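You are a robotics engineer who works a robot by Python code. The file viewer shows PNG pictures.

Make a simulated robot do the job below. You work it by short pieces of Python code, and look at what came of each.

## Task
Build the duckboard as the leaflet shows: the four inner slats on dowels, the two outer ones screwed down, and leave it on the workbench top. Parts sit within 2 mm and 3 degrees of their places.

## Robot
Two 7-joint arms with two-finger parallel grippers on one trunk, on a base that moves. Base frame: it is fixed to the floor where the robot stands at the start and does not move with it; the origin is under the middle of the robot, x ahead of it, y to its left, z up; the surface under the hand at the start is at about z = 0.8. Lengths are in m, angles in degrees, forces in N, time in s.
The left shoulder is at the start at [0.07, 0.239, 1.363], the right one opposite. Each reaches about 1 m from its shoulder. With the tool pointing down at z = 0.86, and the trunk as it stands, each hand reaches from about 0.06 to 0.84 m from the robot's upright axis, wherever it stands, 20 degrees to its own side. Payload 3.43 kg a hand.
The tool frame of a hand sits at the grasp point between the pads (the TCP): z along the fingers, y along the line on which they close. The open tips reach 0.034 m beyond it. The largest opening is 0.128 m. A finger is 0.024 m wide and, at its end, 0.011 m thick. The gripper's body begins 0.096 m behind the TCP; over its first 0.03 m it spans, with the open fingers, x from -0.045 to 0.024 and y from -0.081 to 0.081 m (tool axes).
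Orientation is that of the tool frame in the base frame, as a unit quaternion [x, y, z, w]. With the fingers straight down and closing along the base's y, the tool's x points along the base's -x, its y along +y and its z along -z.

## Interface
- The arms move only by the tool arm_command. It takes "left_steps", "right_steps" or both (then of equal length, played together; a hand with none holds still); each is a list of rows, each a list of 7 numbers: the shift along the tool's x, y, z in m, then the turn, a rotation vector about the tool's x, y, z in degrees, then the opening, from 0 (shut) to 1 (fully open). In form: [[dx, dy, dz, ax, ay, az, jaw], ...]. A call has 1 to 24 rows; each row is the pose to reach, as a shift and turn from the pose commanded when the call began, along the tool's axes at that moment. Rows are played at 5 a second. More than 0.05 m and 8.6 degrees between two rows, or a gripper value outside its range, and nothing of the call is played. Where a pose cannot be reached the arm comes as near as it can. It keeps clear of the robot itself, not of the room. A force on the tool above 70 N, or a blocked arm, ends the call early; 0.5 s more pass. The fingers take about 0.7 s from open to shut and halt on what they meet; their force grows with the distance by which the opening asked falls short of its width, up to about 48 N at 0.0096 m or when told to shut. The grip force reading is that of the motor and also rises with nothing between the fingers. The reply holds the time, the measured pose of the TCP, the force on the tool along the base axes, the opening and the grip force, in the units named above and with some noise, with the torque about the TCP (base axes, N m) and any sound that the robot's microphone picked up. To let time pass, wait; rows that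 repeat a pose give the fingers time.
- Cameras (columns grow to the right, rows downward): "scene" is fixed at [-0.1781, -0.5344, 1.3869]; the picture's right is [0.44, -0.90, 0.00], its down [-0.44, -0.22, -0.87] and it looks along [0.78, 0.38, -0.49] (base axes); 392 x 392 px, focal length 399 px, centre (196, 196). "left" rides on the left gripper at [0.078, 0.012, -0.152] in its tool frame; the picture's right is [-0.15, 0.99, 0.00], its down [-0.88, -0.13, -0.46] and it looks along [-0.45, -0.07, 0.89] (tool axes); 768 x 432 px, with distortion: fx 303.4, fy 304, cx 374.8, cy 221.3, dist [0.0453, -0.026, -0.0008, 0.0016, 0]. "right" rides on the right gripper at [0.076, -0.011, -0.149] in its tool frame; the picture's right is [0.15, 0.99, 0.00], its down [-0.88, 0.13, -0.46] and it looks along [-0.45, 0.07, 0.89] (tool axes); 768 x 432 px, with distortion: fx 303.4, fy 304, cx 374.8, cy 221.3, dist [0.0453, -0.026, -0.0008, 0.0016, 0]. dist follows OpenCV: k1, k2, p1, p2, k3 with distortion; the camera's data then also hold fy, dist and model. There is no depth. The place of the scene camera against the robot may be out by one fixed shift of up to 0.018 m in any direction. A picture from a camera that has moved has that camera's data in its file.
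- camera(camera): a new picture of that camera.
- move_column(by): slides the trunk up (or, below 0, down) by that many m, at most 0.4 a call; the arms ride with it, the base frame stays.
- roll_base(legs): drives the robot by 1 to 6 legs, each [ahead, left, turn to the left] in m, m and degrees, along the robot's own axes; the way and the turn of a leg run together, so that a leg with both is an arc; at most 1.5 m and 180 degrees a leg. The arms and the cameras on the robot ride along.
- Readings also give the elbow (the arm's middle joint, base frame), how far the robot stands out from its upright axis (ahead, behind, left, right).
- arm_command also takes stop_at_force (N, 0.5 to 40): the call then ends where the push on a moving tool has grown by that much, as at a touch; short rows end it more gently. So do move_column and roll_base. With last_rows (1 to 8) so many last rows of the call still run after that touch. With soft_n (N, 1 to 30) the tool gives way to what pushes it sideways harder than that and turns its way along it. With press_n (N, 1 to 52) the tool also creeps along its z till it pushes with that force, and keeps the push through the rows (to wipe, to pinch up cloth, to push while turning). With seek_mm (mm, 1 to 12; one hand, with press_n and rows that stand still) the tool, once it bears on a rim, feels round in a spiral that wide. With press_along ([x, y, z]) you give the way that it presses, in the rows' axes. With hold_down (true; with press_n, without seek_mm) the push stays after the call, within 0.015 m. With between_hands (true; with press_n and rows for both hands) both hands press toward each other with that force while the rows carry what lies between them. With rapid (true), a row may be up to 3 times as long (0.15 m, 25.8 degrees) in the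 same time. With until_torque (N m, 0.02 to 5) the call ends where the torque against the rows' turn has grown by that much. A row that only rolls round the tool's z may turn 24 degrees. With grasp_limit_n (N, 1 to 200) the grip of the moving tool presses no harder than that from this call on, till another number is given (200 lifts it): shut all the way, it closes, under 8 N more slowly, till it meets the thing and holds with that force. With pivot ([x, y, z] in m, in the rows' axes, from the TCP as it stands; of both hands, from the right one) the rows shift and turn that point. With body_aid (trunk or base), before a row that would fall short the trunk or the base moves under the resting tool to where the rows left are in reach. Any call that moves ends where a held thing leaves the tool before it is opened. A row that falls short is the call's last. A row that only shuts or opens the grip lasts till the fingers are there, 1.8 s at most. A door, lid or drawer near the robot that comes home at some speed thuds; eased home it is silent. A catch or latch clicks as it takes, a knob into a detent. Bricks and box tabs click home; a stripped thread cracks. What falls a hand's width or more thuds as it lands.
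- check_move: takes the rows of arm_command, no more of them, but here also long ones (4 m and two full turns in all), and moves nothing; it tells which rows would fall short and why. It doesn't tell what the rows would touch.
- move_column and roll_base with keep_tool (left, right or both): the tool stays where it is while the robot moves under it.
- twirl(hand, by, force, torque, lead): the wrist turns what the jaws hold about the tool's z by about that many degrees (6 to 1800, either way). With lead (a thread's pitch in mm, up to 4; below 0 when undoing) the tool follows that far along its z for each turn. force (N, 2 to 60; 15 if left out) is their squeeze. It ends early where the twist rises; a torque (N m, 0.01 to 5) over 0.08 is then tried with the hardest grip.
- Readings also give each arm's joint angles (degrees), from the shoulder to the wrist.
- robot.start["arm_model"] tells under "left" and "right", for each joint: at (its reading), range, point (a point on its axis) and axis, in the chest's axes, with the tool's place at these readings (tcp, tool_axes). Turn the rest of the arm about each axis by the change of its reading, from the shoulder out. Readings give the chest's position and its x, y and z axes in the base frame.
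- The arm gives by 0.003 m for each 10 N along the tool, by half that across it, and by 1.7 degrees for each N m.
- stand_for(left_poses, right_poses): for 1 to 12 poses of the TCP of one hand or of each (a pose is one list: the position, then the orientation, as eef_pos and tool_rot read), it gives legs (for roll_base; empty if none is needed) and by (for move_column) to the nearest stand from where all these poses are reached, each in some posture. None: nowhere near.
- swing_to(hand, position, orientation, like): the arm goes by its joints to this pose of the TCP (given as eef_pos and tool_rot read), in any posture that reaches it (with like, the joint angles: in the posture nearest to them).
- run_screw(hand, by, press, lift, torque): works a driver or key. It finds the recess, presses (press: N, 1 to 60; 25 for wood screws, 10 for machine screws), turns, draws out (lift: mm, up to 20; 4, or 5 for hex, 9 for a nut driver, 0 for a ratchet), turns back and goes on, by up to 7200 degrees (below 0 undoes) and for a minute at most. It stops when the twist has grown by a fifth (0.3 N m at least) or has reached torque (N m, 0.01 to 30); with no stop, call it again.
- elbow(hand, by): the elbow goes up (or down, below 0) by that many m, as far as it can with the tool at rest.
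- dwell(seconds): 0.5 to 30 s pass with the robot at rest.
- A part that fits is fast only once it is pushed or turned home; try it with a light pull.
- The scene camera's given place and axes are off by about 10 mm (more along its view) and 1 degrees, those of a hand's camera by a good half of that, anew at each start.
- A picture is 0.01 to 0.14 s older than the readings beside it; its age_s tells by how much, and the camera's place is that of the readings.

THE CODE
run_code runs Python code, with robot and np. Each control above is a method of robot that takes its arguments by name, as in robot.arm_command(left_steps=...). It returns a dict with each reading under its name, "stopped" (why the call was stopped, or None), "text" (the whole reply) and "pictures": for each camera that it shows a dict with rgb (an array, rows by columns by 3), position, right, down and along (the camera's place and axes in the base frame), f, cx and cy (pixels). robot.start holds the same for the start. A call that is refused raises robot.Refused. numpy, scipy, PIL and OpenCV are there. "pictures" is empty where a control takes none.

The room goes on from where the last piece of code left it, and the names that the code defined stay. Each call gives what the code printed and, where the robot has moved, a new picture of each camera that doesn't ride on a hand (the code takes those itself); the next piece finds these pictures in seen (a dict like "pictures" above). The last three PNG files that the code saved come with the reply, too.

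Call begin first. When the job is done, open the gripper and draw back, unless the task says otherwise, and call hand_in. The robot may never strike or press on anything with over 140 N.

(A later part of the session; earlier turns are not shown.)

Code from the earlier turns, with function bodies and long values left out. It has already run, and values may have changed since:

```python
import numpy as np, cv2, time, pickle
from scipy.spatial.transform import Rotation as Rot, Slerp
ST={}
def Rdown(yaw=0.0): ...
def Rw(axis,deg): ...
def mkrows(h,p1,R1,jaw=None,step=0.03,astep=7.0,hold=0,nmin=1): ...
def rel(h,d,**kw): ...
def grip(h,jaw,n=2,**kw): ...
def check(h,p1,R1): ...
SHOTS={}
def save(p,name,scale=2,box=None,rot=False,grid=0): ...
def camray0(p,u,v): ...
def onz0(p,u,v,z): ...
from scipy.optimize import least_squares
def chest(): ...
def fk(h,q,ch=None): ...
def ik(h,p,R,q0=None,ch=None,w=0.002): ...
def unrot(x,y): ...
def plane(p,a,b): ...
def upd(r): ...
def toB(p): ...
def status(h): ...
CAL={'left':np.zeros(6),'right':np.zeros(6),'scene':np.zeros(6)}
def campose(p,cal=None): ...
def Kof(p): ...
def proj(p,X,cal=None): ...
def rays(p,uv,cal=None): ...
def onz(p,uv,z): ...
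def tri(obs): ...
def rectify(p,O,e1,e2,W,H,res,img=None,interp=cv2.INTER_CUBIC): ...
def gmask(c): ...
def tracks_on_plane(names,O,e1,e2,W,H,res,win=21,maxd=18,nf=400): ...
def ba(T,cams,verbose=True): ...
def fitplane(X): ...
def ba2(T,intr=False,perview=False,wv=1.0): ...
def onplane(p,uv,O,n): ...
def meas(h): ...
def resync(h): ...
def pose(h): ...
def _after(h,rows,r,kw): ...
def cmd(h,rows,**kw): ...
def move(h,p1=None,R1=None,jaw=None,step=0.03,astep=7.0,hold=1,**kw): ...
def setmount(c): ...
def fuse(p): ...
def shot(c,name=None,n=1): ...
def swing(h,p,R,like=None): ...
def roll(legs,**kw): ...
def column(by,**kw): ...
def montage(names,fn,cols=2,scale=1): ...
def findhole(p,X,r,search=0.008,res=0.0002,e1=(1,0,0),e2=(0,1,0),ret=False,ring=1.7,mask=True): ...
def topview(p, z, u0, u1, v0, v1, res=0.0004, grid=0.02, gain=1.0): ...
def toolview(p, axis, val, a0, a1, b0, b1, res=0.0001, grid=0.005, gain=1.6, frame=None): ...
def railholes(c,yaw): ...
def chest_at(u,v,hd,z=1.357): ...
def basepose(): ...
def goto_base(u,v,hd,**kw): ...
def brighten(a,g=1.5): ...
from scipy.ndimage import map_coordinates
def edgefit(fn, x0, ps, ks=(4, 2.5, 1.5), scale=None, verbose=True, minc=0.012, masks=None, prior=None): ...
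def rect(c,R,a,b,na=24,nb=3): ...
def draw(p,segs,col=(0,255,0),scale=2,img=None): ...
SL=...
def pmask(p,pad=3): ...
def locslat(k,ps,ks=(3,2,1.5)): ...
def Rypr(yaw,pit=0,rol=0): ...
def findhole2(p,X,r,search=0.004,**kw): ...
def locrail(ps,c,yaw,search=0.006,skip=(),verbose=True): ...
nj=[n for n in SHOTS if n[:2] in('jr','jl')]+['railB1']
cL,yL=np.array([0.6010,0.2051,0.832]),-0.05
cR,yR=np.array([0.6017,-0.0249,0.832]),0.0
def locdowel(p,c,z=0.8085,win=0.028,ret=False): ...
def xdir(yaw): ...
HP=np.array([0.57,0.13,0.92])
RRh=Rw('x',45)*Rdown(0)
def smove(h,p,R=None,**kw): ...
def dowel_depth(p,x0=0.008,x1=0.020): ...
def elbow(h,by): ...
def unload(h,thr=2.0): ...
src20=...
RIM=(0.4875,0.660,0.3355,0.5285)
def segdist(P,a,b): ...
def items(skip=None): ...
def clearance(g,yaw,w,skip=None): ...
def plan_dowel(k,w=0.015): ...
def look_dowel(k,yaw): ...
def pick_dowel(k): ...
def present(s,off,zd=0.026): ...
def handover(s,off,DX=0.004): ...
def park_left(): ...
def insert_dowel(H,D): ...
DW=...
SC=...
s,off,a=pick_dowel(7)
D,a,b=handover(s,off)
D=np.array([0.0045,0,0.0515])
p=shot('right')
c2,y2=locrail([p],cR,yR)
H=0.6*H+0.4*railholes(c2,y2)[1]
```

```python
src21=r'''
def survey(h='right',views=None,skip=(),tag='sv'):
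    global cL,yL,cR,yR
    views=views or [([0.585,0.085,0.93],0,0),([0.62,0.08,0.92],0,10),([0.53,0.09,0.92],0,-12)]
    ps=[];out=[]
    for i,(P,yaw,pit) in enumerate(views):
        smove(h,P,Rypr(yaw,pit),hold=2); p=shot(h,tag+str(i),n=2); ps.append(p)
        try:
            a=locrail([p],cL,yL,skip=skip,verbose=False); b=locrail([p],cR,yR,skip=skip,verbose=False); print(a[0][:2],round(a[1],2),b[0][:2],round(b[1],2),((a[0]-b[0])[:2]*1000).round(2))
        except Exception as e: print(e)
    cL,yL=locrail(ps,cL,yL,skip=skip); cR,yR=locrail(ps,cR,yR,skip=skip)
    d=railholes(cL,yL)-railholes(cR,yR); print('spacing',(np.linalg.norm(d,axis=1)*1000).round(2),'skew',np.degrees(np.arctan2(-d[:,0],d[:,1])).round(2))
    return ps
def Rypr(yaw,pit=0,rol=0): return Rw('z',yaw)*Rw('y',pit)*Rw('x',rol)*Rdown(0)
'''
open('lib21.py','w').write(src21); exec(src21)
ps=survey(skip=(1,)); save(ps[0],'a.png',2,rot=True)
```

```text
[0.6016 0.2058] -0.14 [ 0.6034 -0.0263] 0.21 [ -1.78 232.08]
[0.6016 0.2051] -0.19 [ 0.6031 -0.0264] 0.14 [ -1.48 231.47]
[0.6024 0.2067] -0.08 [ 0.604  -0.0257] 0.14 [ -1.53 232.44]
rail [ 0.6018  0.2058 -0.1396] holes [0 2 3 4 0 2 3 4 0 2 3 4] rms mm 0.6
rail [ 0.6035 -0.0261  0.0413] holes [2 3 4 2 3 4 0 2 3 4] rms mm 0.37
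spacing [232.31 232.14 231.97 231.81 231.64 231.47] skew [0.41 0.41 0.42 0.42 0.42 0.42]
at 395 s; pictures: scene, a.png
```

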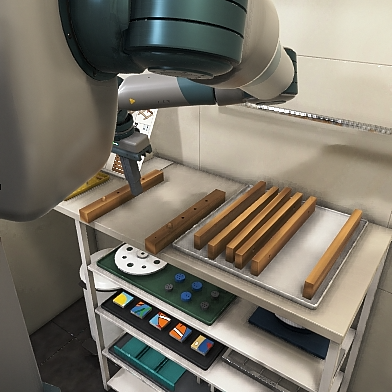

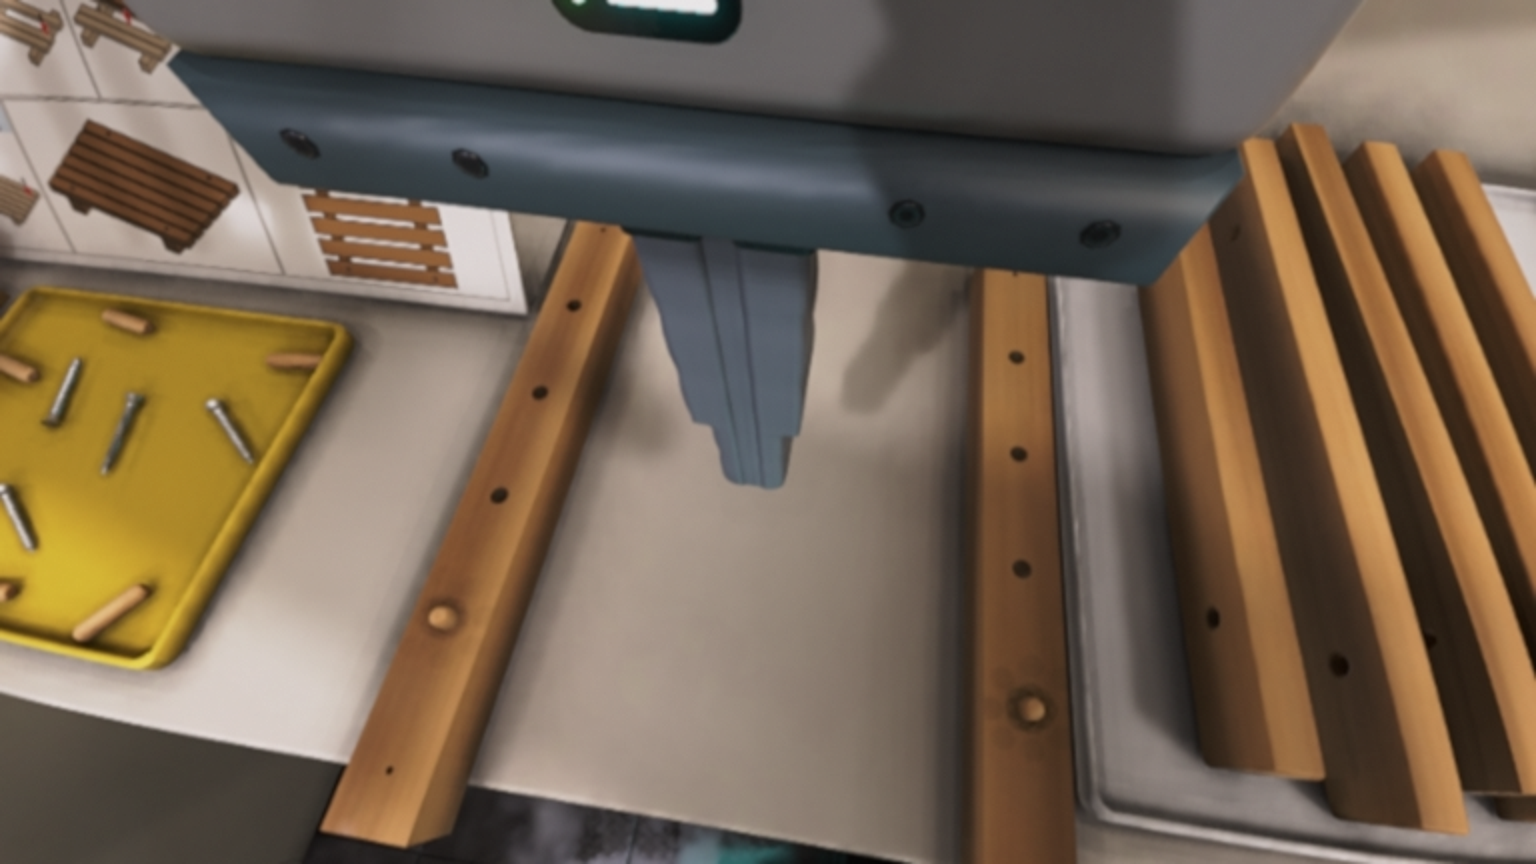

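```python
for n in ['jr0','jr1','jr4','jl1','jl2','jl5']:
    a=locrail([SHOTS[n]],cL,yL,verbose=False); b=locrail([SHOTS[n]],cR,yR,verbose=False); print(n,a[0][:2],round(a[1],2),b[0][:2],round(b[1],2),((a[0]-b[0])[:2]*1000).round(2))
SP=0.2303
def shift_rail(c,y,c1,y1):
    smove('right',c+[0,0,0.06],Rdown(y),jaw=0.36,hold=2)
    r=smove('right',c+[0,0,0.020],Rdown(y),step=0.008,stop_at_force=5); assert not r['stopped']
    grip('right',0.0,n=3,grasp_limit_n=30); status('right')
    P,R=pose('right')
    smove('right',P+[0,0,0.003],R,hold=1)
    P1=P+(c1-c); R1=Rw('z',y1-y)*R
    smove('right',P1+[0,0,0.003],R1,hold=2); smove('right',P1,R1,hold=2); status('right')
    grip('right',0.36,n=3); rel('right',[0,0,0.05],step=0.015)
tg=cL+Rw('z',yL).apply([0,-SP,0]); print(tg)
shift_rail(cR,yR,tg,yL); cR,yR=tg,yL
grip('right',0.0,n=1)
ps=survey(skip=(1,))
```

```text
jr0 [0.6014 0.2045] -0.12 [ 0.6019 -0.0255] 0.08 [ -0.48 229.98]
jr1 [0.6008 0.2055] 0.04 [ 0.6017 -0.0246] 0.14 [ -0.95 230.17]
jr4 [0.6011 0.2054] 0.0 [ 0.6016 -0.0253] 0.14 [ -0.51 230.69]
jl1 [0.6012 0.2057] -0.01 [ 0.6018 -0.0244] -0.08 [ -0.54 230.07]
jl2 [0.6008 0.2047] -0.07 [ 0.6014 -0.025 ] 0.01 [ -0.63 229.78]
jl5 [0.6016 0.2054] -0.11 [ 0.6022 -0.0253] -0.12 [ -0.58 230.69]
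[ 0.6012 -0.0245  0.832 ]
right p [ 0.6034 -0.0262  0.8521] z [-0.001 -0.    -1.   ] y [-0.001  1.    -0.   ] F [-0.  -0.4 -0.2] T [ 0.01 -0.2  -0.12] w 0.0315 gf 28.9 q [67.8, 23.9, -100.4, 98.2, -113.8, 74.7, -83.5] elb [ 0.608 -0.348  1.194] t 399.9
right p [ 0.6009 -0.0246  0.8519] z [-0.002 -0.001 -1.   ] y [ 0.002  1.    -0.001] F [-0.1 -0.  -1.5] T [0.02 0.03 0.  ] w 0.0315 gf 28.8 q [67.7, 23.7, -100.4, 98.5, -113.9, 74.8, -83.0] elb [ 0.609 -0.349  1.19 ] t 401.9
[0.6024 0.2052] -0.21 [ 0.6009 -0.0252] 0.2 [  1.46 230.47]
[0.6014 0.2063] -0.21 [ 0.5999 -0.0237] 0.1 [  1.54 230.06]
[0.6008 0.2061] -0.04 [ 0.5996 -0.0246] 0.23 [  1.14 230.72]
rail [ 0.6015  0.206  -0.1016] holes [0 2 3 4 0 2 3 4 0 2 3 4] rms mm 0.61
rail [ 0.5999 -0.0246  0.2289] holes [2 3 4 2 3 4 0 2 3 4] rms mm 0.58
spacing [231.37 231.06 230.75 230.44 230.13 229.82] skew [-0.38 -0.38 -0.38 -0.38 -0.38 -0.38]
at 411 s; pictures: scene
```

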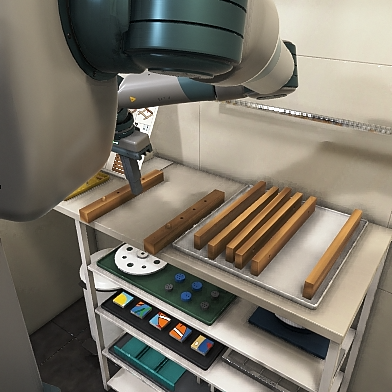

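```python
src22=r'''
def relfit(ps,skip=(),verbose=True,dz=0.0):
    # common model: rail L fixed pose; rail R relative; per-picture small pose offsets
    global cL,yL,cR,yR
    obs=[]
    for p in ps:
        o=[]
        for k,(c,y) in enumerate([(cL,yL),(cR,yR)]):
            for i,X in enumerate(railholes(c,y)):
                if i in skip: continue
                Y,mx=findhole2(p,X,0.004 if 0<i<5 else 0.0015,search=0.005 if 0<i<5 else 0.004)
                if mx>0.88: o.append((k,i,proj(p,Y)))
        if len(o)>=3: obs.append((p,o))
    def res(x):
        Hs=[railholes([x[0],x[1],0.832],x[2]),railholes([x[3],x[4],0.832],x[5])]; r=[]
        for j,(p,o) in enumerate(obs):
            d=x[6+6*j:12+6*j]; X=np.array([Hs[k][i] for k,i,_ in o])
            r.append((proj(p,X,CAL[p['cam']]+d)-np.array([u for _,_,u in o])).ravel()/0.2); r.append(d/np.array([.0005]*3+[.001]*3))
        return np.concatenate(r)
    s=least_squares(res,np.r_[cL[:2],yL,cR[:2],yR,np.zeros(6*len(obs))],loss='soft_l1',x_scale=np.r_[[.001,.001,.2]*2,np.ones(6*len(obs))*.001]); x=s.x
    cL,yL,cR,yR=np.r_[x[:2],0.832],x[2],np.r_[x[3:5],0.832],x[5]
    d=railholes(cL,yL)-railholes(cR,yR)
    print('L',cL[:2],round(yL,2),'R',cR[:2],round(yR,2),'n',[len(o) for _,o in obs],'spacing',(np.linalg.norm(d,axis=1)*1000).round(2),'skew',np.degrees(np.arctan2(-d[2,0],d[2,1])).round(2))
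def survey(h='right',views=None,skip=(),tag='sv'):
    views=views or [([0.585,0.085,0.94],0,0),([0.54,0.09,0.92],0,-10),([0.60,0.05,0.97],-60,5),([0.60,0.11,0.96],50,5)]
    ps=[]
    for i,(P,yaw,pit) in enumerate(views):
        smove(h,P,Rypr(yaw,pit),hold=2); ps.append(shot(h,tag+str(i),n=2))
    relfit(ps,skip); return ps
'''
open('lib22.py','w').write(src22); exec(src22)
sv=(cL,yL,cR,yR)
relfit([SHOTS[n] for n in nj if n[:2]=='jr']); relfit([SHOTS[n] for n in nj if n[:2]=='jl'])
cL,yL,cR,yR=sv
relfit(ps,(1,))
ps2=survey(skip=(1,)); relfit(ps+ps2,(1,))
```

```text
L [0.6008 0.2051] -0.03 R [ 0.6016 -0.0247] 0.12 n [10, 9, 7, 9, 10, 6, 6, 6, 6] spacing [230.19 230.04 229.9  229.76 229.62 229.48] skew 0.2
L [0.601 0.205] -0.08 R [ 0.6016 -0.0246] 0.01 n [7, 10, 9, 7, 4, 10, 6, 7, 5, 8] spacing [229.85 229.78 229.7  229.62 229.55 229.47] skew 0.16
L [0.6013 0.2056] -0.17 R [ 0.6    -0.0246] 0.16 n [7, 7, 8] spacing [230.94 230.63 230.32 230.01 229.7  229.39] skew -0.32
L [0.6012 0.2057] -0.19 R [ 0.5999 -0.0245] 0.09 n [8, 8, 6, 6] spacing [230.85 230.59 230.33 230.07 229.8  229.54] skew -0.35
L [0.6013 0.2057] -0.18 R [ 0.5999 -0.0245] 0.12 n [7, 7, 8, 8, 8, 6, 6] spacing [230.88 230.6  230.32 230.04 229.75 229.47] skew -0.34
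at 422 s; pictures: scene
```

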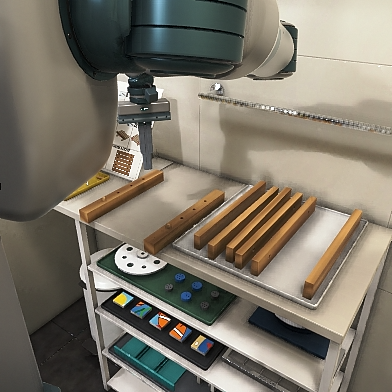

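```python
src23=r'''
def yaw_of(h):
    x=pose(h)[1].apply([1,0,0]); return np.degrees(np.arctan2(-x[1],-x[0]))
def yaw_to(h,P,y0,y1,**kw):
    P0=pose(h)[0]; n=int(np.ceil(abs(y1-y0)/100)) or 1
    for i in range(1,n+1): smove(h,P0+(np.array(P)-P0)*i/n,Rdown(y0+(y1-y0)*i/n),**kw)
def over_slat(k,flip,du=-0.05,w=0.025,y0=0):
    s=SL[k]; yaw=s[2]-(180 if flip else 0); e=Rw('z',s[2]).apply([1,0,0])
    g=np.array([s[0],s[1],0])+du*e
    smove('right',[0.60,s[1],0.96],Rdown(y0),jaw=0.6)
    smove('right',[s[0]-0.11,s[1],0.94],Rdown(s[2]),jaw=0.6,hold=2); p1=shot('right')
    yaw_to('right',g+[0,0,0.93],s[2],yaw)
    smove('right',g+[0,0,0.895],Rdown(yaw),jaw=w/0.128,hold=3); p2=shot('right')
    x=locslat(k,[p1,p2]); x2=locslat(k,[p2]); 
    save(draw(p2,rect([x[0],x[1],0.8473],Rw('z',x[2]),0.17,0.009)),'a.png',1)
    if abs(x[0]-s[0])>0.002 or abs(x[1]-s[1])>0.002: raise Exception('slat moved')
    SL[k][:3]=list(x)
def take_slat(k,flip,du=-0.05,depth=0.028,dv=0):
    s=SL[k]; yaw=s[2]-(180 if flip else 0); e=Rw('z',s[2]).apply([1,0,0])
    g=np.array([s[0],s[1]+dv,0])+du*e
    smove('right',g+[0,0,0.887],Rdown(yaw),hold=1)
    r=smove('right',g+[0,0,0.8473+0.034-depth],Rdown(yaw),step=0.005,stop_at_force=4)
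    if r['stopped']: status('right'); raise Exception('touch')
    grip('right',0.0,n=3,grasp_limit_n=200); status('right')
    if not 0.015<ST['right_width']<0.02: raise Exception('bad grip')
    rel('right',[0,0,0.09],step=0.012)
    yaw_to('right',[0.60,-0.12,0.97],yaw,0,astep=6)
    return np.array([-du*(1 if flip else -1),0,0.034-depth+0.021])   # slat centre in right tool frame
'''
open('lib23.py','w').write(src23); exec(src23)
over_slat(5,True); status('right')
```

```text
move off by 0.0041 0.4
edgefit n [43, 35] med 0.28
slat 5 [ 0.6834 -0.1111  0.3742] shift [-0.0016  0.0004  0.1609]
edgefit n [37] med 0.26
slat 5 [ 0.685  -0.111   0.3063] shift [0.     0.0005 0.093 ]
right p [ 0.6355 -0.1118  0.8949] z [ 0.002 -0.002 -1.   ] y [ 0.002 -1.     0.002] F [ 0.  -0.1 -0.3] T [ 0.04 -0.01 -0.03] w 0.0253 gf 0.0 q [51.2, 34.4, -70.3, 105.5, -121.6, 94.3, 81.5] elb [ 0.554 -0.438  1.129] t 434.2
at 434 s; pictures: scene, a.png
```

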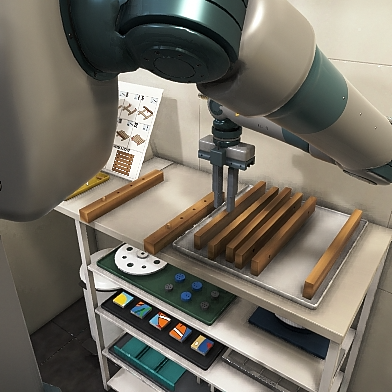

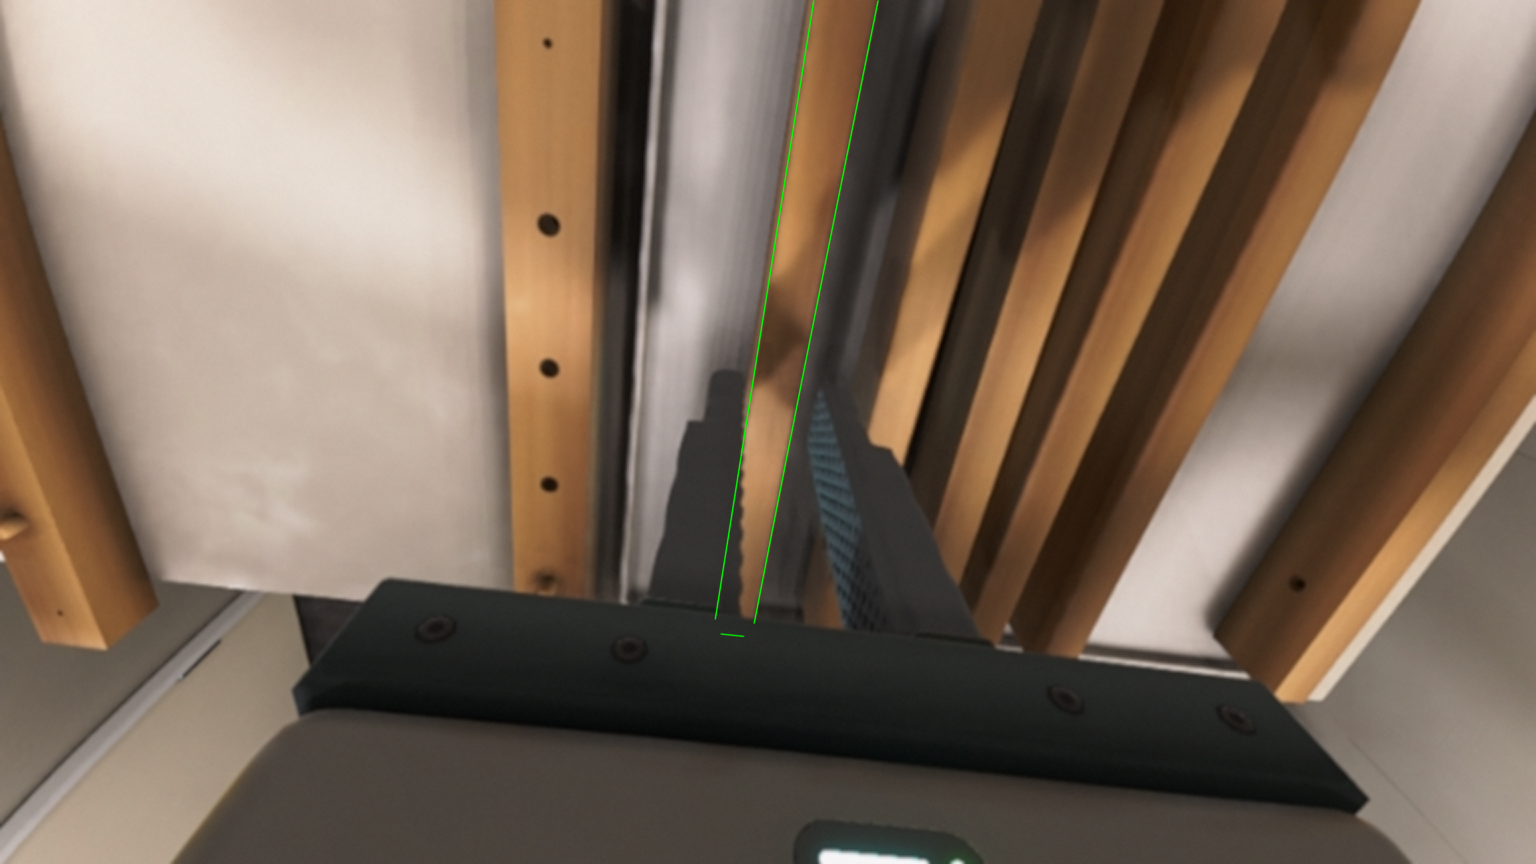

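```python
SL[5][:3]=[0.6845,-0.1113,0.3]
CS=take_slat(5,True); print(CS); status('right')
HS=np.array([0.58,0.08,0.94]); RLs=Rw('x',-45)*Rdown(0)
smove('right',HS-RRh.apply(CS),RRh,step=0.02,astep=5,hold=2); status('right')
smove('left',[0.57,0.32,1.02],Rypr(0,0,-20),jaw=0.5)
smove('left',HS-RLs.apply([0,0,0.034+0.009+0.04]),RLs,jaw=0.5,hold=2); status('left')
p=shot('left','sho0'); P,R=pose('right'); C=P+R.apply(CS)
Rface=R*Rot.from_euler('x',90,degrees=True)
save(draw(p,rect(C+R.apply([0,0.009,0]),Rface,0.17,0.021)),'a.png',1)
```

```text
right p [ 0.6345 -0.1116  0.8535] z [ 0.001  0.001 -1.   ] y [ 0.005 -1.    -0.001] F [ 0.2 -0.7  0. ] T [ 0.   -0.15 -0.13] w 0.0177 gf 47.6 q [48.3, 33.8, -71.6, 102.0, -124.6, 89.9, 79.3] elb [ 0.541 -0.441  1.112] t 438.5
[0.05  0.    0.027]
right p [ 0.5998 -0.1196  0.9702] z [ 0.003  0.    -1.   ] y [0.001 1.    0.   ] F [-0.1 -0.8 -1.7] T [ 0.02 -0.08  0.03] w 0.0177 gf 48.1 q [71.2, 39.4, -89.5, 117.9, -108.8, 86.6, -83.9] elb [ 0.598 -0.459  1.238] t 447.4
right p [0.6298 0.0601 0.9595] z [-0.002  0.706 -0.708] y [-0.003  0.708  0.706] F [-0.2 -0.1 -2.8] T [-0.04 -0.1   0.01] w 0.0177 gf 48.9 q [56.2, 35.2, -78.2, 105.7, -113.3, 44.3, -97.7] elb [ 0.569 -0.438  1.154] t 450.0
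left p [0.5798 0.1389 0.9986] z [ 0.002 -0.706 -0.708] y [-0.002  0.708 -0.706] F [-0.5 -0.2  0. ] T [ 0.   -0.02 -0.02] w 0.0646 gf 0.0 q [63.3, 41.4, -78.2, 96.0, 109.4, -62.0, 24.8] elb [0.284 0.478 1.202] t 453.5
at 454 s; pictures: scene, a.png
```

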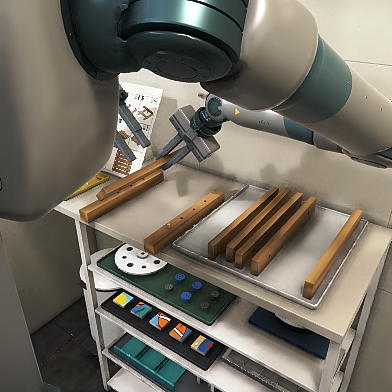

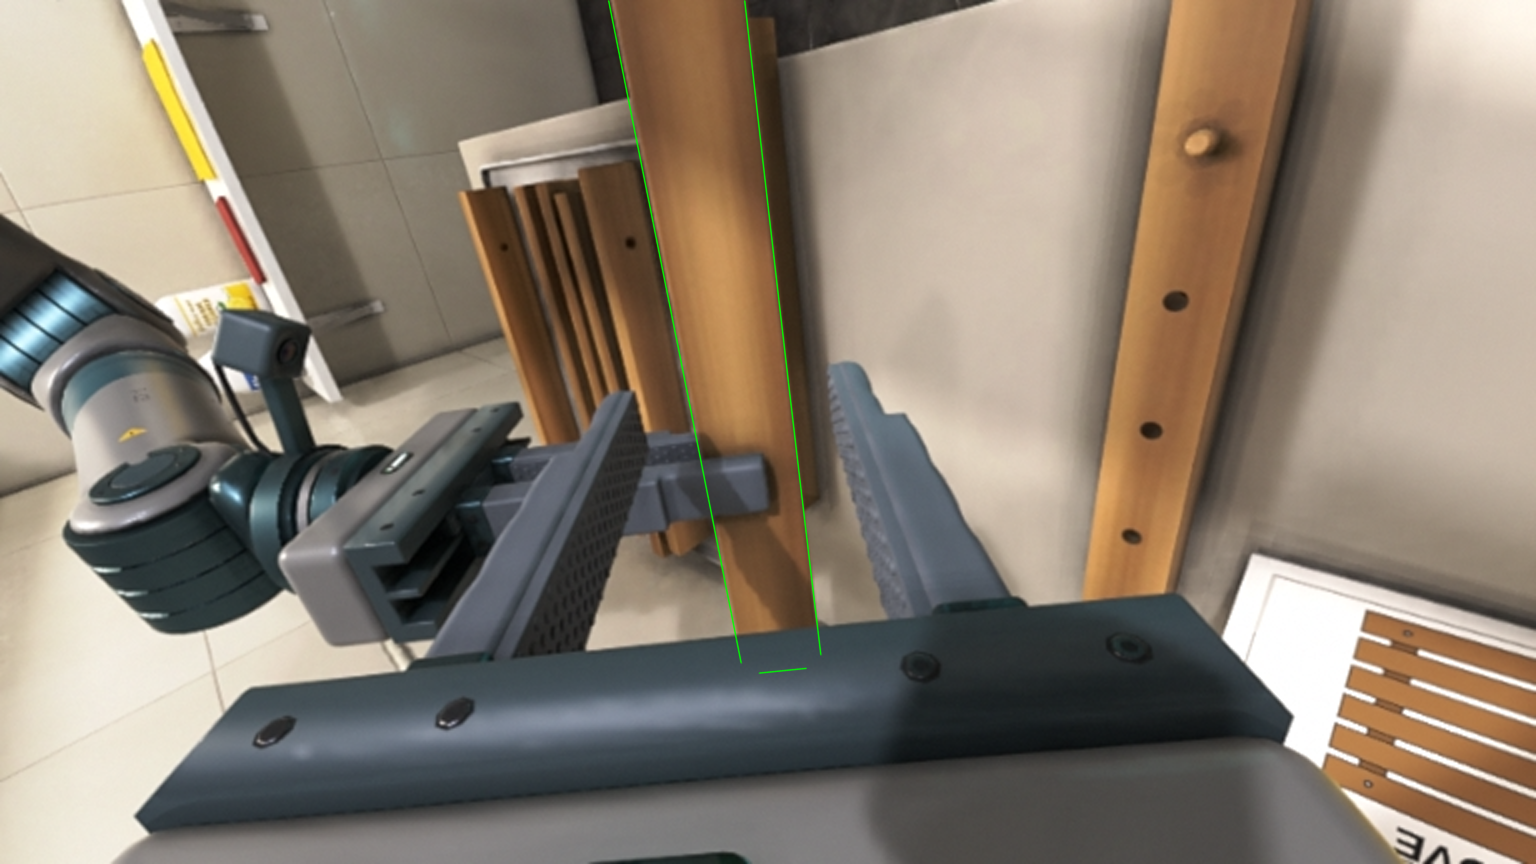

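```python
src24=r'''
def fit_face(p,C,R,ks=(4,2.5,1.5)):
    # C,R: centre and frame (x long, y width, z normal) of a slat face; fits y shift, yaw, width
    fn=lambda x:rect(C+R.apply([0,x[0],0]),R*Rw('z',x[1]),0.1697,x[2]/2,na=50)[:2]
    return edgefit(fn,[0,0,0.0415],[p],ks=ks,scale=[.001,.2,.001],masks=[pmask(p)])
def slat_handover(CS,gd=0.009):
    P,R=pose('right'); C=P+R.apply(CS); F=C+R.apply([0,0.009,0])
    p=shot('left','sho0'); x=fit_face(p,F,RLs); print('face',x)
    if abs(x[0])>0.004 or abs(x[1])>1.5: raise Exception('slat off')
    RL=RLs*Rw('z',x[1]); PL=F+RLs.apply([0,x[0],0])-RL.apply([0,0,0.034-gd])
    smove('left',PL-RL.apply([0,0,0.02]),RL,jaw=0.42,hold=2)
    r=smove('left',PL,RL,step=0.006,stop_at_force=3)
    if r['stopped']: raise Exception('touch')
    grip('left',0.0,n=3,grasp_limit_n=200); status('left'); status('right')
    if not 0.039<ST['left_width']<0.044: raise Exception('left grip')
    grip('right',0.3,n=3)
    smove('right',P-R.apply([0,0,0.06]),R,step=0.012); status('left')
    return np.array([0,0,0.034-gd])     # top face centre in the left tool frame
'''
open('lib24.py','w').write(src24); exec(src24)
TF=slat_handover(CS)
smove('right',[0.60,-0.16,1.0],Rypr(0,0,15),jaw=0.0)
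smove('left',[0.57,0.09,0.94],Rdown(0),astep=5)
smove('left',[0.55,0.09,0.92],Rdown(-90),astep=5); status('left')
p=shot('left'); P,R=pose('left'); x=fit_face(p,P+R.apply(TF),R); print(x)
```

```text
edgefit n [68] med 0.23
face [ 0.0002 -0.266   0.0413]
left p [0.5799 0.1031 0.964 ] z [-0.001 -0.706 -0.708] y [-0.005  0.708 -0.706] F [ 0.1 -1.6 -0.5] T [ 0.04 -0.    0.  ] w 0.0418 gf 48.1 q [60.6, 37.9, -79.4, 95.2, 106.0, -59.0, 26.0] elb [0.3   0.457 1.182] t 458.2
right p [0.6298 0.0601 0.9595] z [-0.002  0.706 -0.708] y [-0.003  0.708  0.706] F [-0.1 -0.1 -2.1] T [-0.07 -0.16 -0.04] w 0.0177 gf 48.3 q [56.0, 35.1, -78.3, 105.5, -113.4, 44.2, -97.7] elb [ 0.57  -0.439  1.152] t 458.2
left p [0.5799 0.1031 0.964 ] z [-0.001 -0.706 -0.708] y [-0.005  0.708 -0.706] F [0.  0.6 0.1] T [ 0.03 -0.01  0.01] w 0.0418 gf 47.9 q [60.6, 37.9, -79.5, 95.1, 105.9, -58.9, 26.1] elb [0.3   0.457 1.182] t 460.8
left p [0.5496 0.0898 0.921 ] z [-0. -0. -1.] y [ 1.    -0.001 -0.   ] F [-0.5  0.8  0.4] T [-0.    0.02  0.01] w 0.0418 gf 47.4 q [81.1, 21.5, -109.7, 106.1, 74.8, -70.7, -18.5] elb [0.415 0.377 1.278] t 470.8
edgefit n [36] med 0.06
[-0.0003  0.338   0.0414]
at 471 s; pictures: scene
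```

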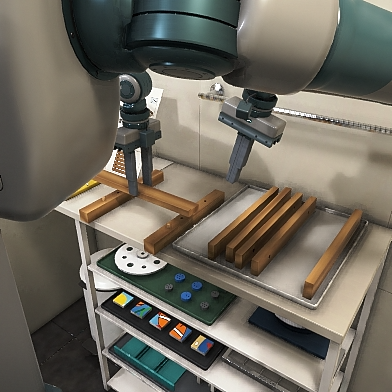

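```python
src25=r'''
def anchor(p,skip=()):
    # refine this picture's camera pose against the known rail holes
    o=[]
    for c,y in[(cL,yL),(cR,yR)]:
        for i,X in enumerate(railholes(c,y)):
            if i in skip: continue
            Y,mx=findhole2(p,X,0.004 if 0<i<5 else 0.0015,search=0.004)
            if mx>0.88: o.append((X,proj(p,Y)))
    if not o: print('no anchor'); return p
    X=np.array([a for a,_ in o]); U=np.array([b for _,b in o])
    s=least_squares(lambda d:np.r_[(proj(p,X,CAL[p['cam']]+d)-U).ravel()/0.25,d/np.array([.0006]*3+[.001]*3)],np.zeros(6),loss='soft_l1',x_scale=0.001)
    o0,M0=campose(p); o1,M1=campose(p,CAL[p['cam']]+s.x); q=dict(p)
    Mn=np.array([p['right'],p['down'],p['along']]).T; M2=M1@M0.T@Mn
    q['right'],q['down'],q['along']=M2.T; q['position']=o1-M2@CAL[p['cam']][:3]
    print('anchor',len(o),(s.x[:3]*1000).round(2),np.degrees(s.x[3:]).round(2),'res',np.abs(s.fun[:-6]*0.25).max().round(2))
    return q
def slat_target(i):
    a=railholes(cL,yL)[i]; b=railholes(cR,yR)[i]; d=a-b
    return (a+b)/2,np.degrees(np.arctan2(-d[0],d[1]))
def slatframe(x): return Rw('z',90+x[3])*Rw('y',-x[4])     # x axis along +v (left end up for x[4]>0)
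def slatsegs(x,sides=False):
    R=slatframe(x); S=rect(x[:3],R,0.1697,0.0207,na=60,nb=12)
    return S
def othermask(p,h):
    m=pmask(p); P,R=pose(h); w=ST[h+'_width']/2
    for s in(-1,1):
        C=np.array([[x,s*y,z] for x in(-0.015,0.015) for y in(w-0.002,w+0.02) for z in(-0.1,0.037)])
        cv2.fillConvexPoly(m,cv2.convexHull(proj(p,P+R.apply(C)).astype(np.int32)),0)
    return m
def fit_slat(ps,x0,other=None,fixz=False,ks=(4,2.5,1.5)):
    ms=[pmask(p) if other is None else othermask(p,other) for p in ps]
    pr=[0.01,0.01,0.0003 if fixz else 0.002,2,0.03 if fixz else 1.0]
    return edgefit(slatsegs,x0,ps,ks=ks,scale=[.001,.001,.001,.2,.2],masks=ms,prior=pr)
'''
open('lib25.py','w').write(src25); exec(src25)
T,ty=slat_target(1); print(T,ty)
smove('left',T+[0,0,0.032+0.025],Rdown(-90+ty),step=0.012,hold=2); status('left')
smove('right',[0.55,-0.10,0.93],Rdown(0),hold=2); p1=shot('right','h1',n=2)
smove('right',[0.53,-0.07,0.91],Rypr(0,-10,20),hold=2); p2=shot('right','h2',n=2); status('right')
qs=[anchor(p,(1,)) for p in(p1,p2)]
x=fit_slat(qs,np.r_[T+[0,0,0.032],ty,0],'left'); print(x,'err mm',(x[:3]-T)*1000,x[3]-ty)
for q in qs: print((fit_slat([q],x,'left',fixz=True)[:4]-np.r_[T,ty])*[1000,1000,1000,1])
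save(draw(qs[0],slatsegs(x)),'a.png',1); save(draw(qs[1],slatsegs(x)),'b.png',1)
```

```text
[0.5202 0.0906 0.832 ] -0.3366585092791198
left p [0.5201 0.0903 0.8893] z [ 0.     0.001 -1.   ] y [ 1.    -0.005  0.   ] F [-0.1 -0.6 -0.8] T [-0.01  0.04 -0.01] w 0.0418 gf 47.7 q [78.0, 22.5, -111.6, 108.9, 69.6, -69.7, -14.9] elb [0.404 0.382 1.257] t 472.5
right p [ 0.5301 -0.0696  0.9101] z [ 0.163  0.342 -0.925] y [-0.06   0.94   0.337] F [-0.3 -0.6 -0.7] T [0.01 0.02 0.  ] w 0.0002 gf 36.8 q [56.5, 40.9, -91.6, 129.7, -140.2, 72.1, -72.4] elb [ 0.558 -0.48   1.159] t 476.5
anchor 5 [ 0.41 -0.17  0.93] [ 0.02 -0.1   0.02] res 0.4
anchor 4 [-0.34 -0.46  0.45] [ 0.   -0.07 -0.01] res 0.13
edgefit n [61, 70] med 0.23
[ 0.519   0.0886  0.8636 -0.2452 -0.0929] err mm [-1.1984 -2.081  31.5569] 0.09143123338308834
edgefit n [67] med 0.21
[-1.1802 -3.4658 31.5859  0.0714]
edgefit n [75] med 0.21
[-1.251  -1.928  31.4899  0.1702]
at 476 s; pictures: scene, a.png, b.png
```

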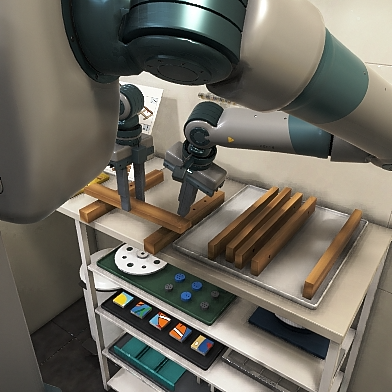

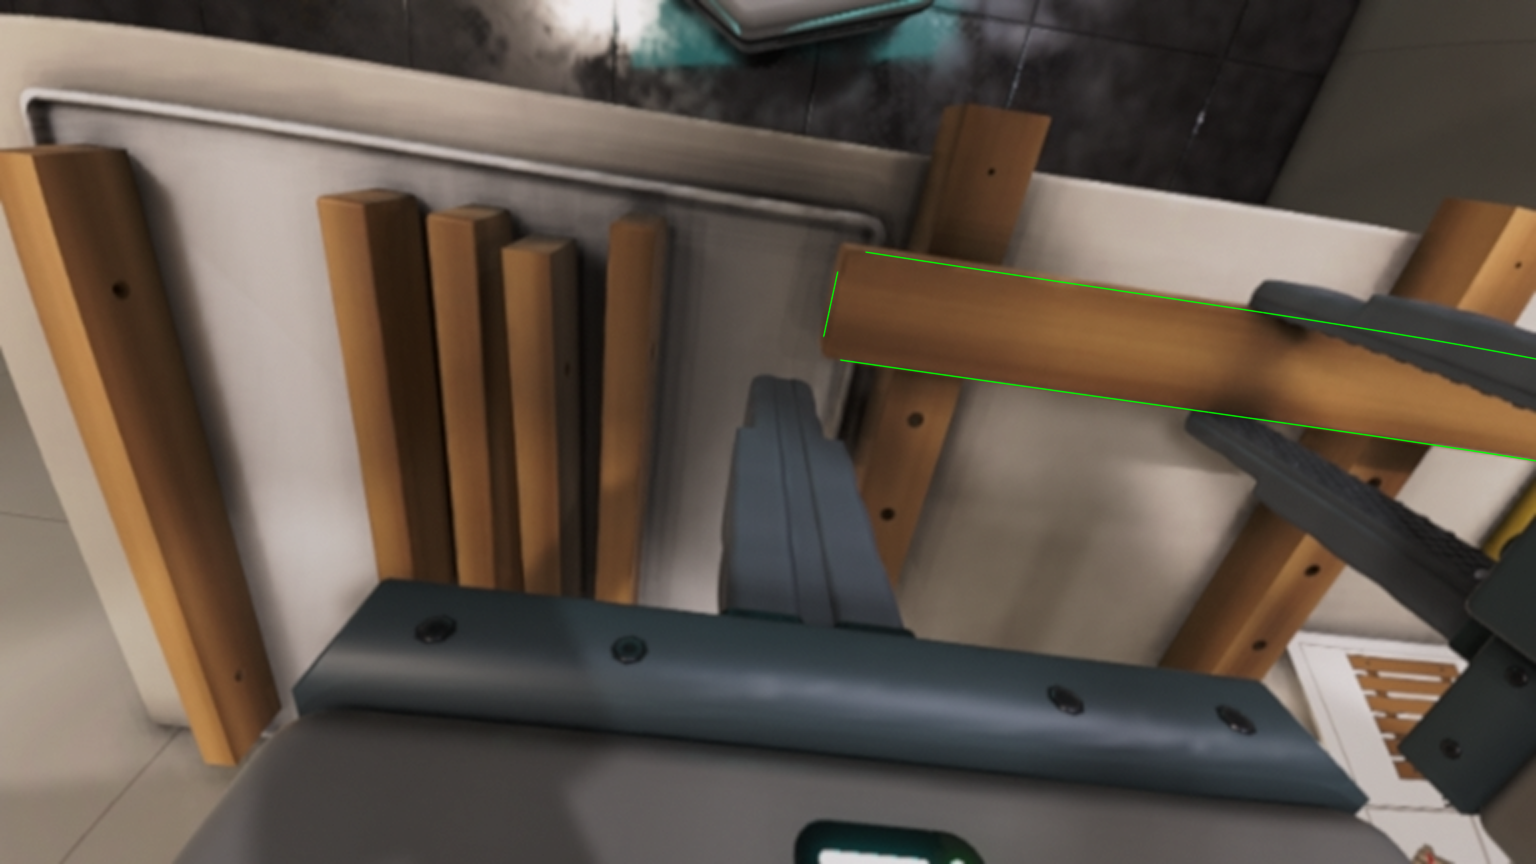

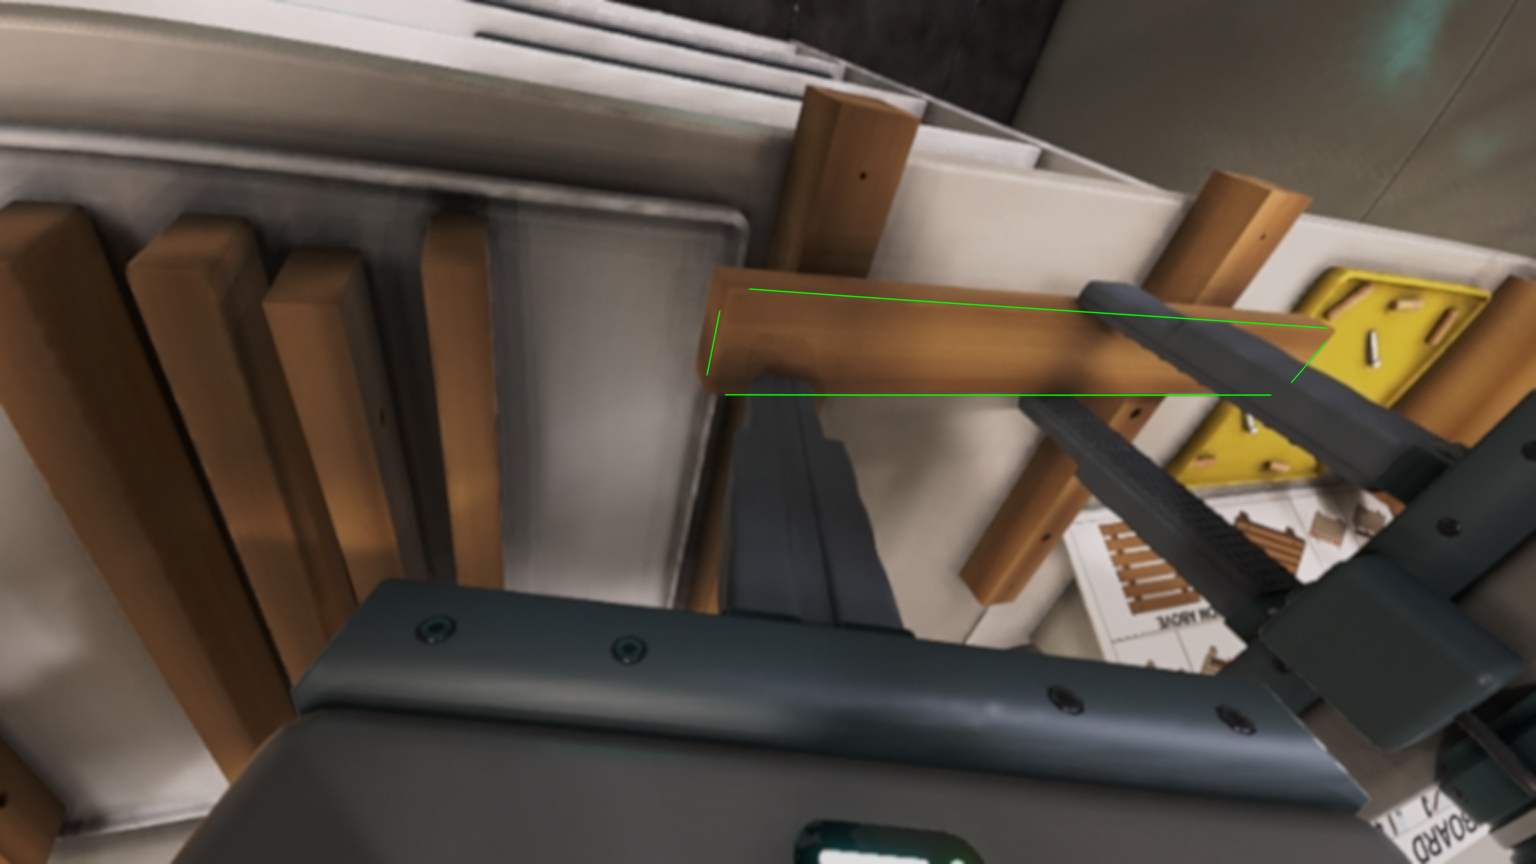

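```python
src26=r'''
def edgefit2(fn,x0,ps,masks,ks=(4,2.5,1.5),scale=None,prior=None,minc=0.06,verbose=True):
    x=np.array(x0,float); scale=np.array(scale)
    G=[cv2.GaussianBlur(p['rgb'].astype(np.float32),(0,0),0.6)+15 for p in ps]
    def pts(x,p,sel):
        S=fn(x); P=[];D=[];Id=[]
        for k in sel:
            A,B,n=S[k][:3]
            t=(np.arange(n)+0.5)/n; P.append(A+t[:,None]*(B-A)); d=B-A; D.append(np.tile(d/np.linalg.norm(d),(n,1))); Id+=[k]*n
        return np.vstack(P),np.vstack(D),np.array(Id)
    S=fn(x); sels=[]
    for p in ps:
        o,_=campose(p); sels.append([k for k,s in enumerate(S) if ((o-s[0])@s[3])*((o-s[0])@s[4])<0])
    for k in ks:
        obs=[]
        for p,g,m,sel in zip(ps,G,masks,sels):
            P,D,Id=pts(x,p,sel)
            uv=proj(p,P); t=proj(p,P+D*0.001)-uv; t/=np.linalg.norm(t,axis=1)[:,None]+1e-9; n=np.c_[-t[:,1],t[:,0]]
            ok=(uv[:,0]>6)&(uv[:,0]<761)&(uv[:,1]>6)&(uv[:,1]<425)
            ok[ok]=m[uv[ok,1].astype(int),uv[ok,0].astype(int)]>0
            s=np.arange(-k-0.5,k+0.51,0.25); Q=uv[:,None,:]+s[None,:,None]*n[:,None,:]
            prof=np.stack([np.mean([map_coordinates(g[...,c],[Q[...,1]+o*t[:,None,1],Q[...,0]+o*t[:,None,0]],order=3,prefilter=False,mode='nearest') for o in(-1,0,1)],0) for c in range(3)],-1)
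            mag=np.linalg.norm(prof[:,4:]-prof[:,:-4],axis=2)/np.linalg.norm(prof.mean(1),axis=1)[:,None]; sc=s[2:-2]
            j=mag.argmax(1); ok&=(j>0)&(j<len(sc)-1)&(mag.max(1)>minc); j=np.clip(j,1,len(sc)-2); i=np.arange(len(j))
            den=mag[i,j-1]-2*mag[i,j]+mag[i,j+1]; off=sc[j]+0.25*0.5*(mag[i,j-1]-mag[i,j+1])/np.where(den==0,-1,den)
            obs.append((p,sel,np.where(ok)[0],(uv+off[:,None]*n)[ok],n[ok],Id[ok]))
        def res(y):
            r=[((proj(p,pts(y,p,sel)[0][i])-q)*n).sum(1) for p,sel,i,q,n,_ in obs if len(i)]
            r.append((y-np.array(x0))/np.array(prior)); return np.concatenate(r)
        s=least_squares(res,x,loss='cauchy',f_scale=0.4,x_scale=scale); x=s.x
    if verbose:
        a=0
        for o in obs:
            r=s.fun[a:a+len(o[2])]; a+=len(o[2]); print('  edges',{int(k):(int((o[5]==k).sum()),round(float(np.median(r[o[5]==k])),2)) for k in np.unique(o[5])})
    return x
def boxsegs(c,R,hl,hw,t,nl=50,nw=12,r=0.0003):
    # c = centre of top face; x long, y width, z up
    E=R.as_matrix(); ex,ey,ez=E.T; c=np.array(c); S=[]
    for zz,sz in((-r,1),(-t+r,-1)):
        for s in(-1,1): S.append((c-0.97*hl*ex+s*(hw-r)*ey+zz*ez,c+0.97*hl*ex+s*(hw-r)*ey+zz*ez,nl,s*ey,sz*ez))
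        for s in(-1,1): S.append((c+s*(hl-r)*ex-0.75*hw*ey+zz*ez,c+s*(hl-r)*ex+0.75*hw*ey+zz*ez,nw,s*ex,sz*ez))
    return S
SLEN=0.3397; SWID=0.0418
def slatsegs(x): return boxsegs(x[:3],slatframe(x),SLEN/2,SWID/2,0.018)
def fit_slat(ps,x0,other=None,fixz=False,ks=(5,2.5,1.5),verbose=True):
    ms=[pmask(p) if other is None else othermask(p,other) for p in ps]
    pr=[0.01,0.01,0.0001 if fixz else 0.002,2,0.02 if fixz else 1.0]
    return edgefit2(slatsegs,x0,ps,ms,ks=ks,scale=[.001,.001,.001,.2,.2],prior=pr,verbose=verbose)
'''
open('lib26.py','w').write(src26); exec(src26)
smove('right',[0.60,-0.07,0.96],Rypr(0,0,0),hold=2); p3=shot('right','h3',n=2)
smove('right',[0.55,-0.09,0.98],Rypr(0,0,12),hold=2); p4=shot('right','h4',n=2)
qs=[anchor(p,(1,)) for p in(p1,p2,p3,p4)]
x=fit_slat(qs,np.r_[T+[0,0,0.032],ty,0],'left'); print(x,'err mm',(x[:3]-T)*1000,x[3]-ty)
for q in qs: print((fit_slat([q],x,'left',fixz=True,verbose=False)[:4]-np.r_[T,ty])*[1000,1000,1000,1])
save(draw(qs[3],slatsegs(x)),'a.png',1)
```

```text
anchor 5 [ 0.41 -0.17  0.93] [ 0.02 -0.1   0.02] res 0.4
anchor 4 [-0.34 -0.46  0.45] [ 0.   -0.07 -0.01] res 0.13
anchor 6 [ 0.83 -0.08  1.07] [ 0.02 -0.02  0.01] res 0.31
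anchor 5 [ 0.35 -0.77 -0.  ] [ 0.02  0.01 -0.01] res 0.42
  edges {0: (37, 0.08), 5: (19, 0.11), 6: (4, -0.21)}
  edges {0: (26, 0.3), 3: (4, -0.13), 5: (31, -0.39), 6: (9, -0.07)}
  edges {0: (30, -0.46), 1: (19, 0.14), 6: (5, 0.43)}
  edges {0: (36, 0.02), 5: (22, -0.17), 6: (7, 0.14)}
[ 0.5192  0.0896  0.8638 -0.3255 -0.2167] err mm [-0.9628 -1.0236 31.7568] 0.01114761922214158
[-1.0063 -0.8154 31.757   0.0388]
[-0.8499 -0.925  31.7485 -0.0659]
[-1.0622 -1.3246 31.7622  0.2763]
[-0.931  -1.1435 31.757   0.0001]
at 480 s; pictures: scene, a.png
```

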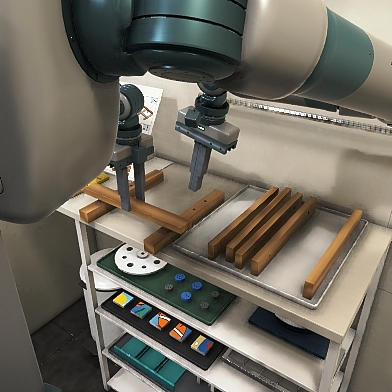

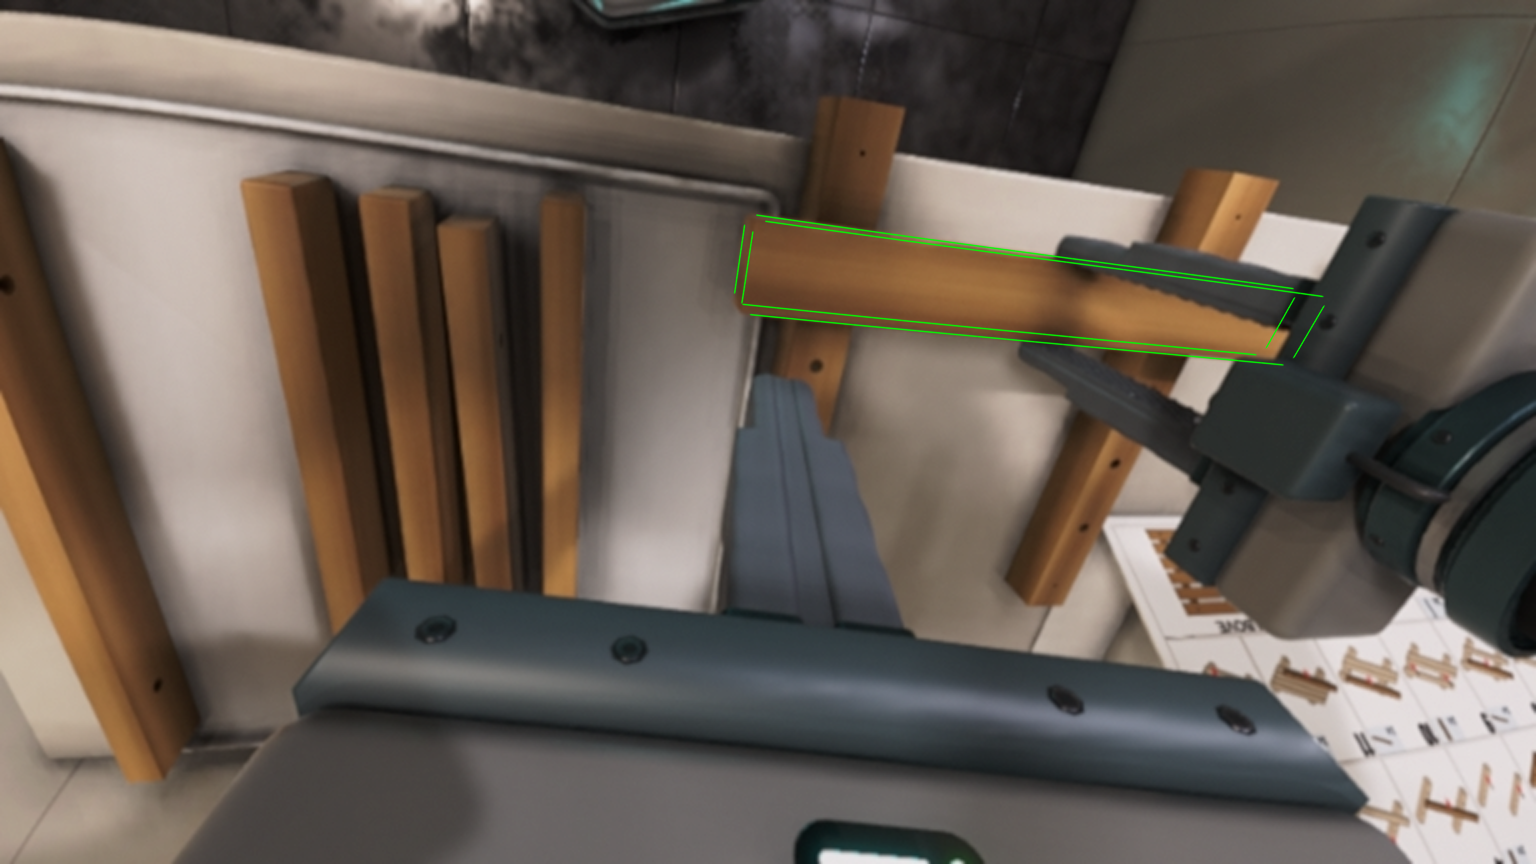

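```python
P,R=pose('left'); P1=P-np.r_[(x[:2]-T[:2]),0]
smove('left',P1,R,hold=2); z0=P1[2]-(x[2]-0.85)   # TCP height when seated
r=smove('left',np.r_[P1[:2],z0-0.002],R,step=0.0015,stop_at_force=10); status('left'); print('gap mm',(meas('left')[0][2]-z0)*1000)
smove('right',[0.50,-0.07,0.90],Rypr(0,-15,20),hold=2); p=shot('right'); save(p,'a.png',3,box=(250,20,700,260))
```

```text
STOPPED left stopped in row 10 (left hand): the force on the tool changed by as much as was asked; the commanded pose now lies on the row's line, as far along as the tool got
left p [0.5217 0.092  0.8807] z [ 0.  0. -1.] y [ 1.    -0.001  0.   ] F [-0.7 -0.3 -0.2] T [ 0.11 -0.07  0.01] w 0.0418 gf 47.8 q [77.4, 22.5, -111.6, 108.2, 69.1, -69.4, -15.3] elb [0.406 0.385 1.25 ] t 483.4
gap mm 5.183981811620275
at 485 s; pictures: scene, a.png
```

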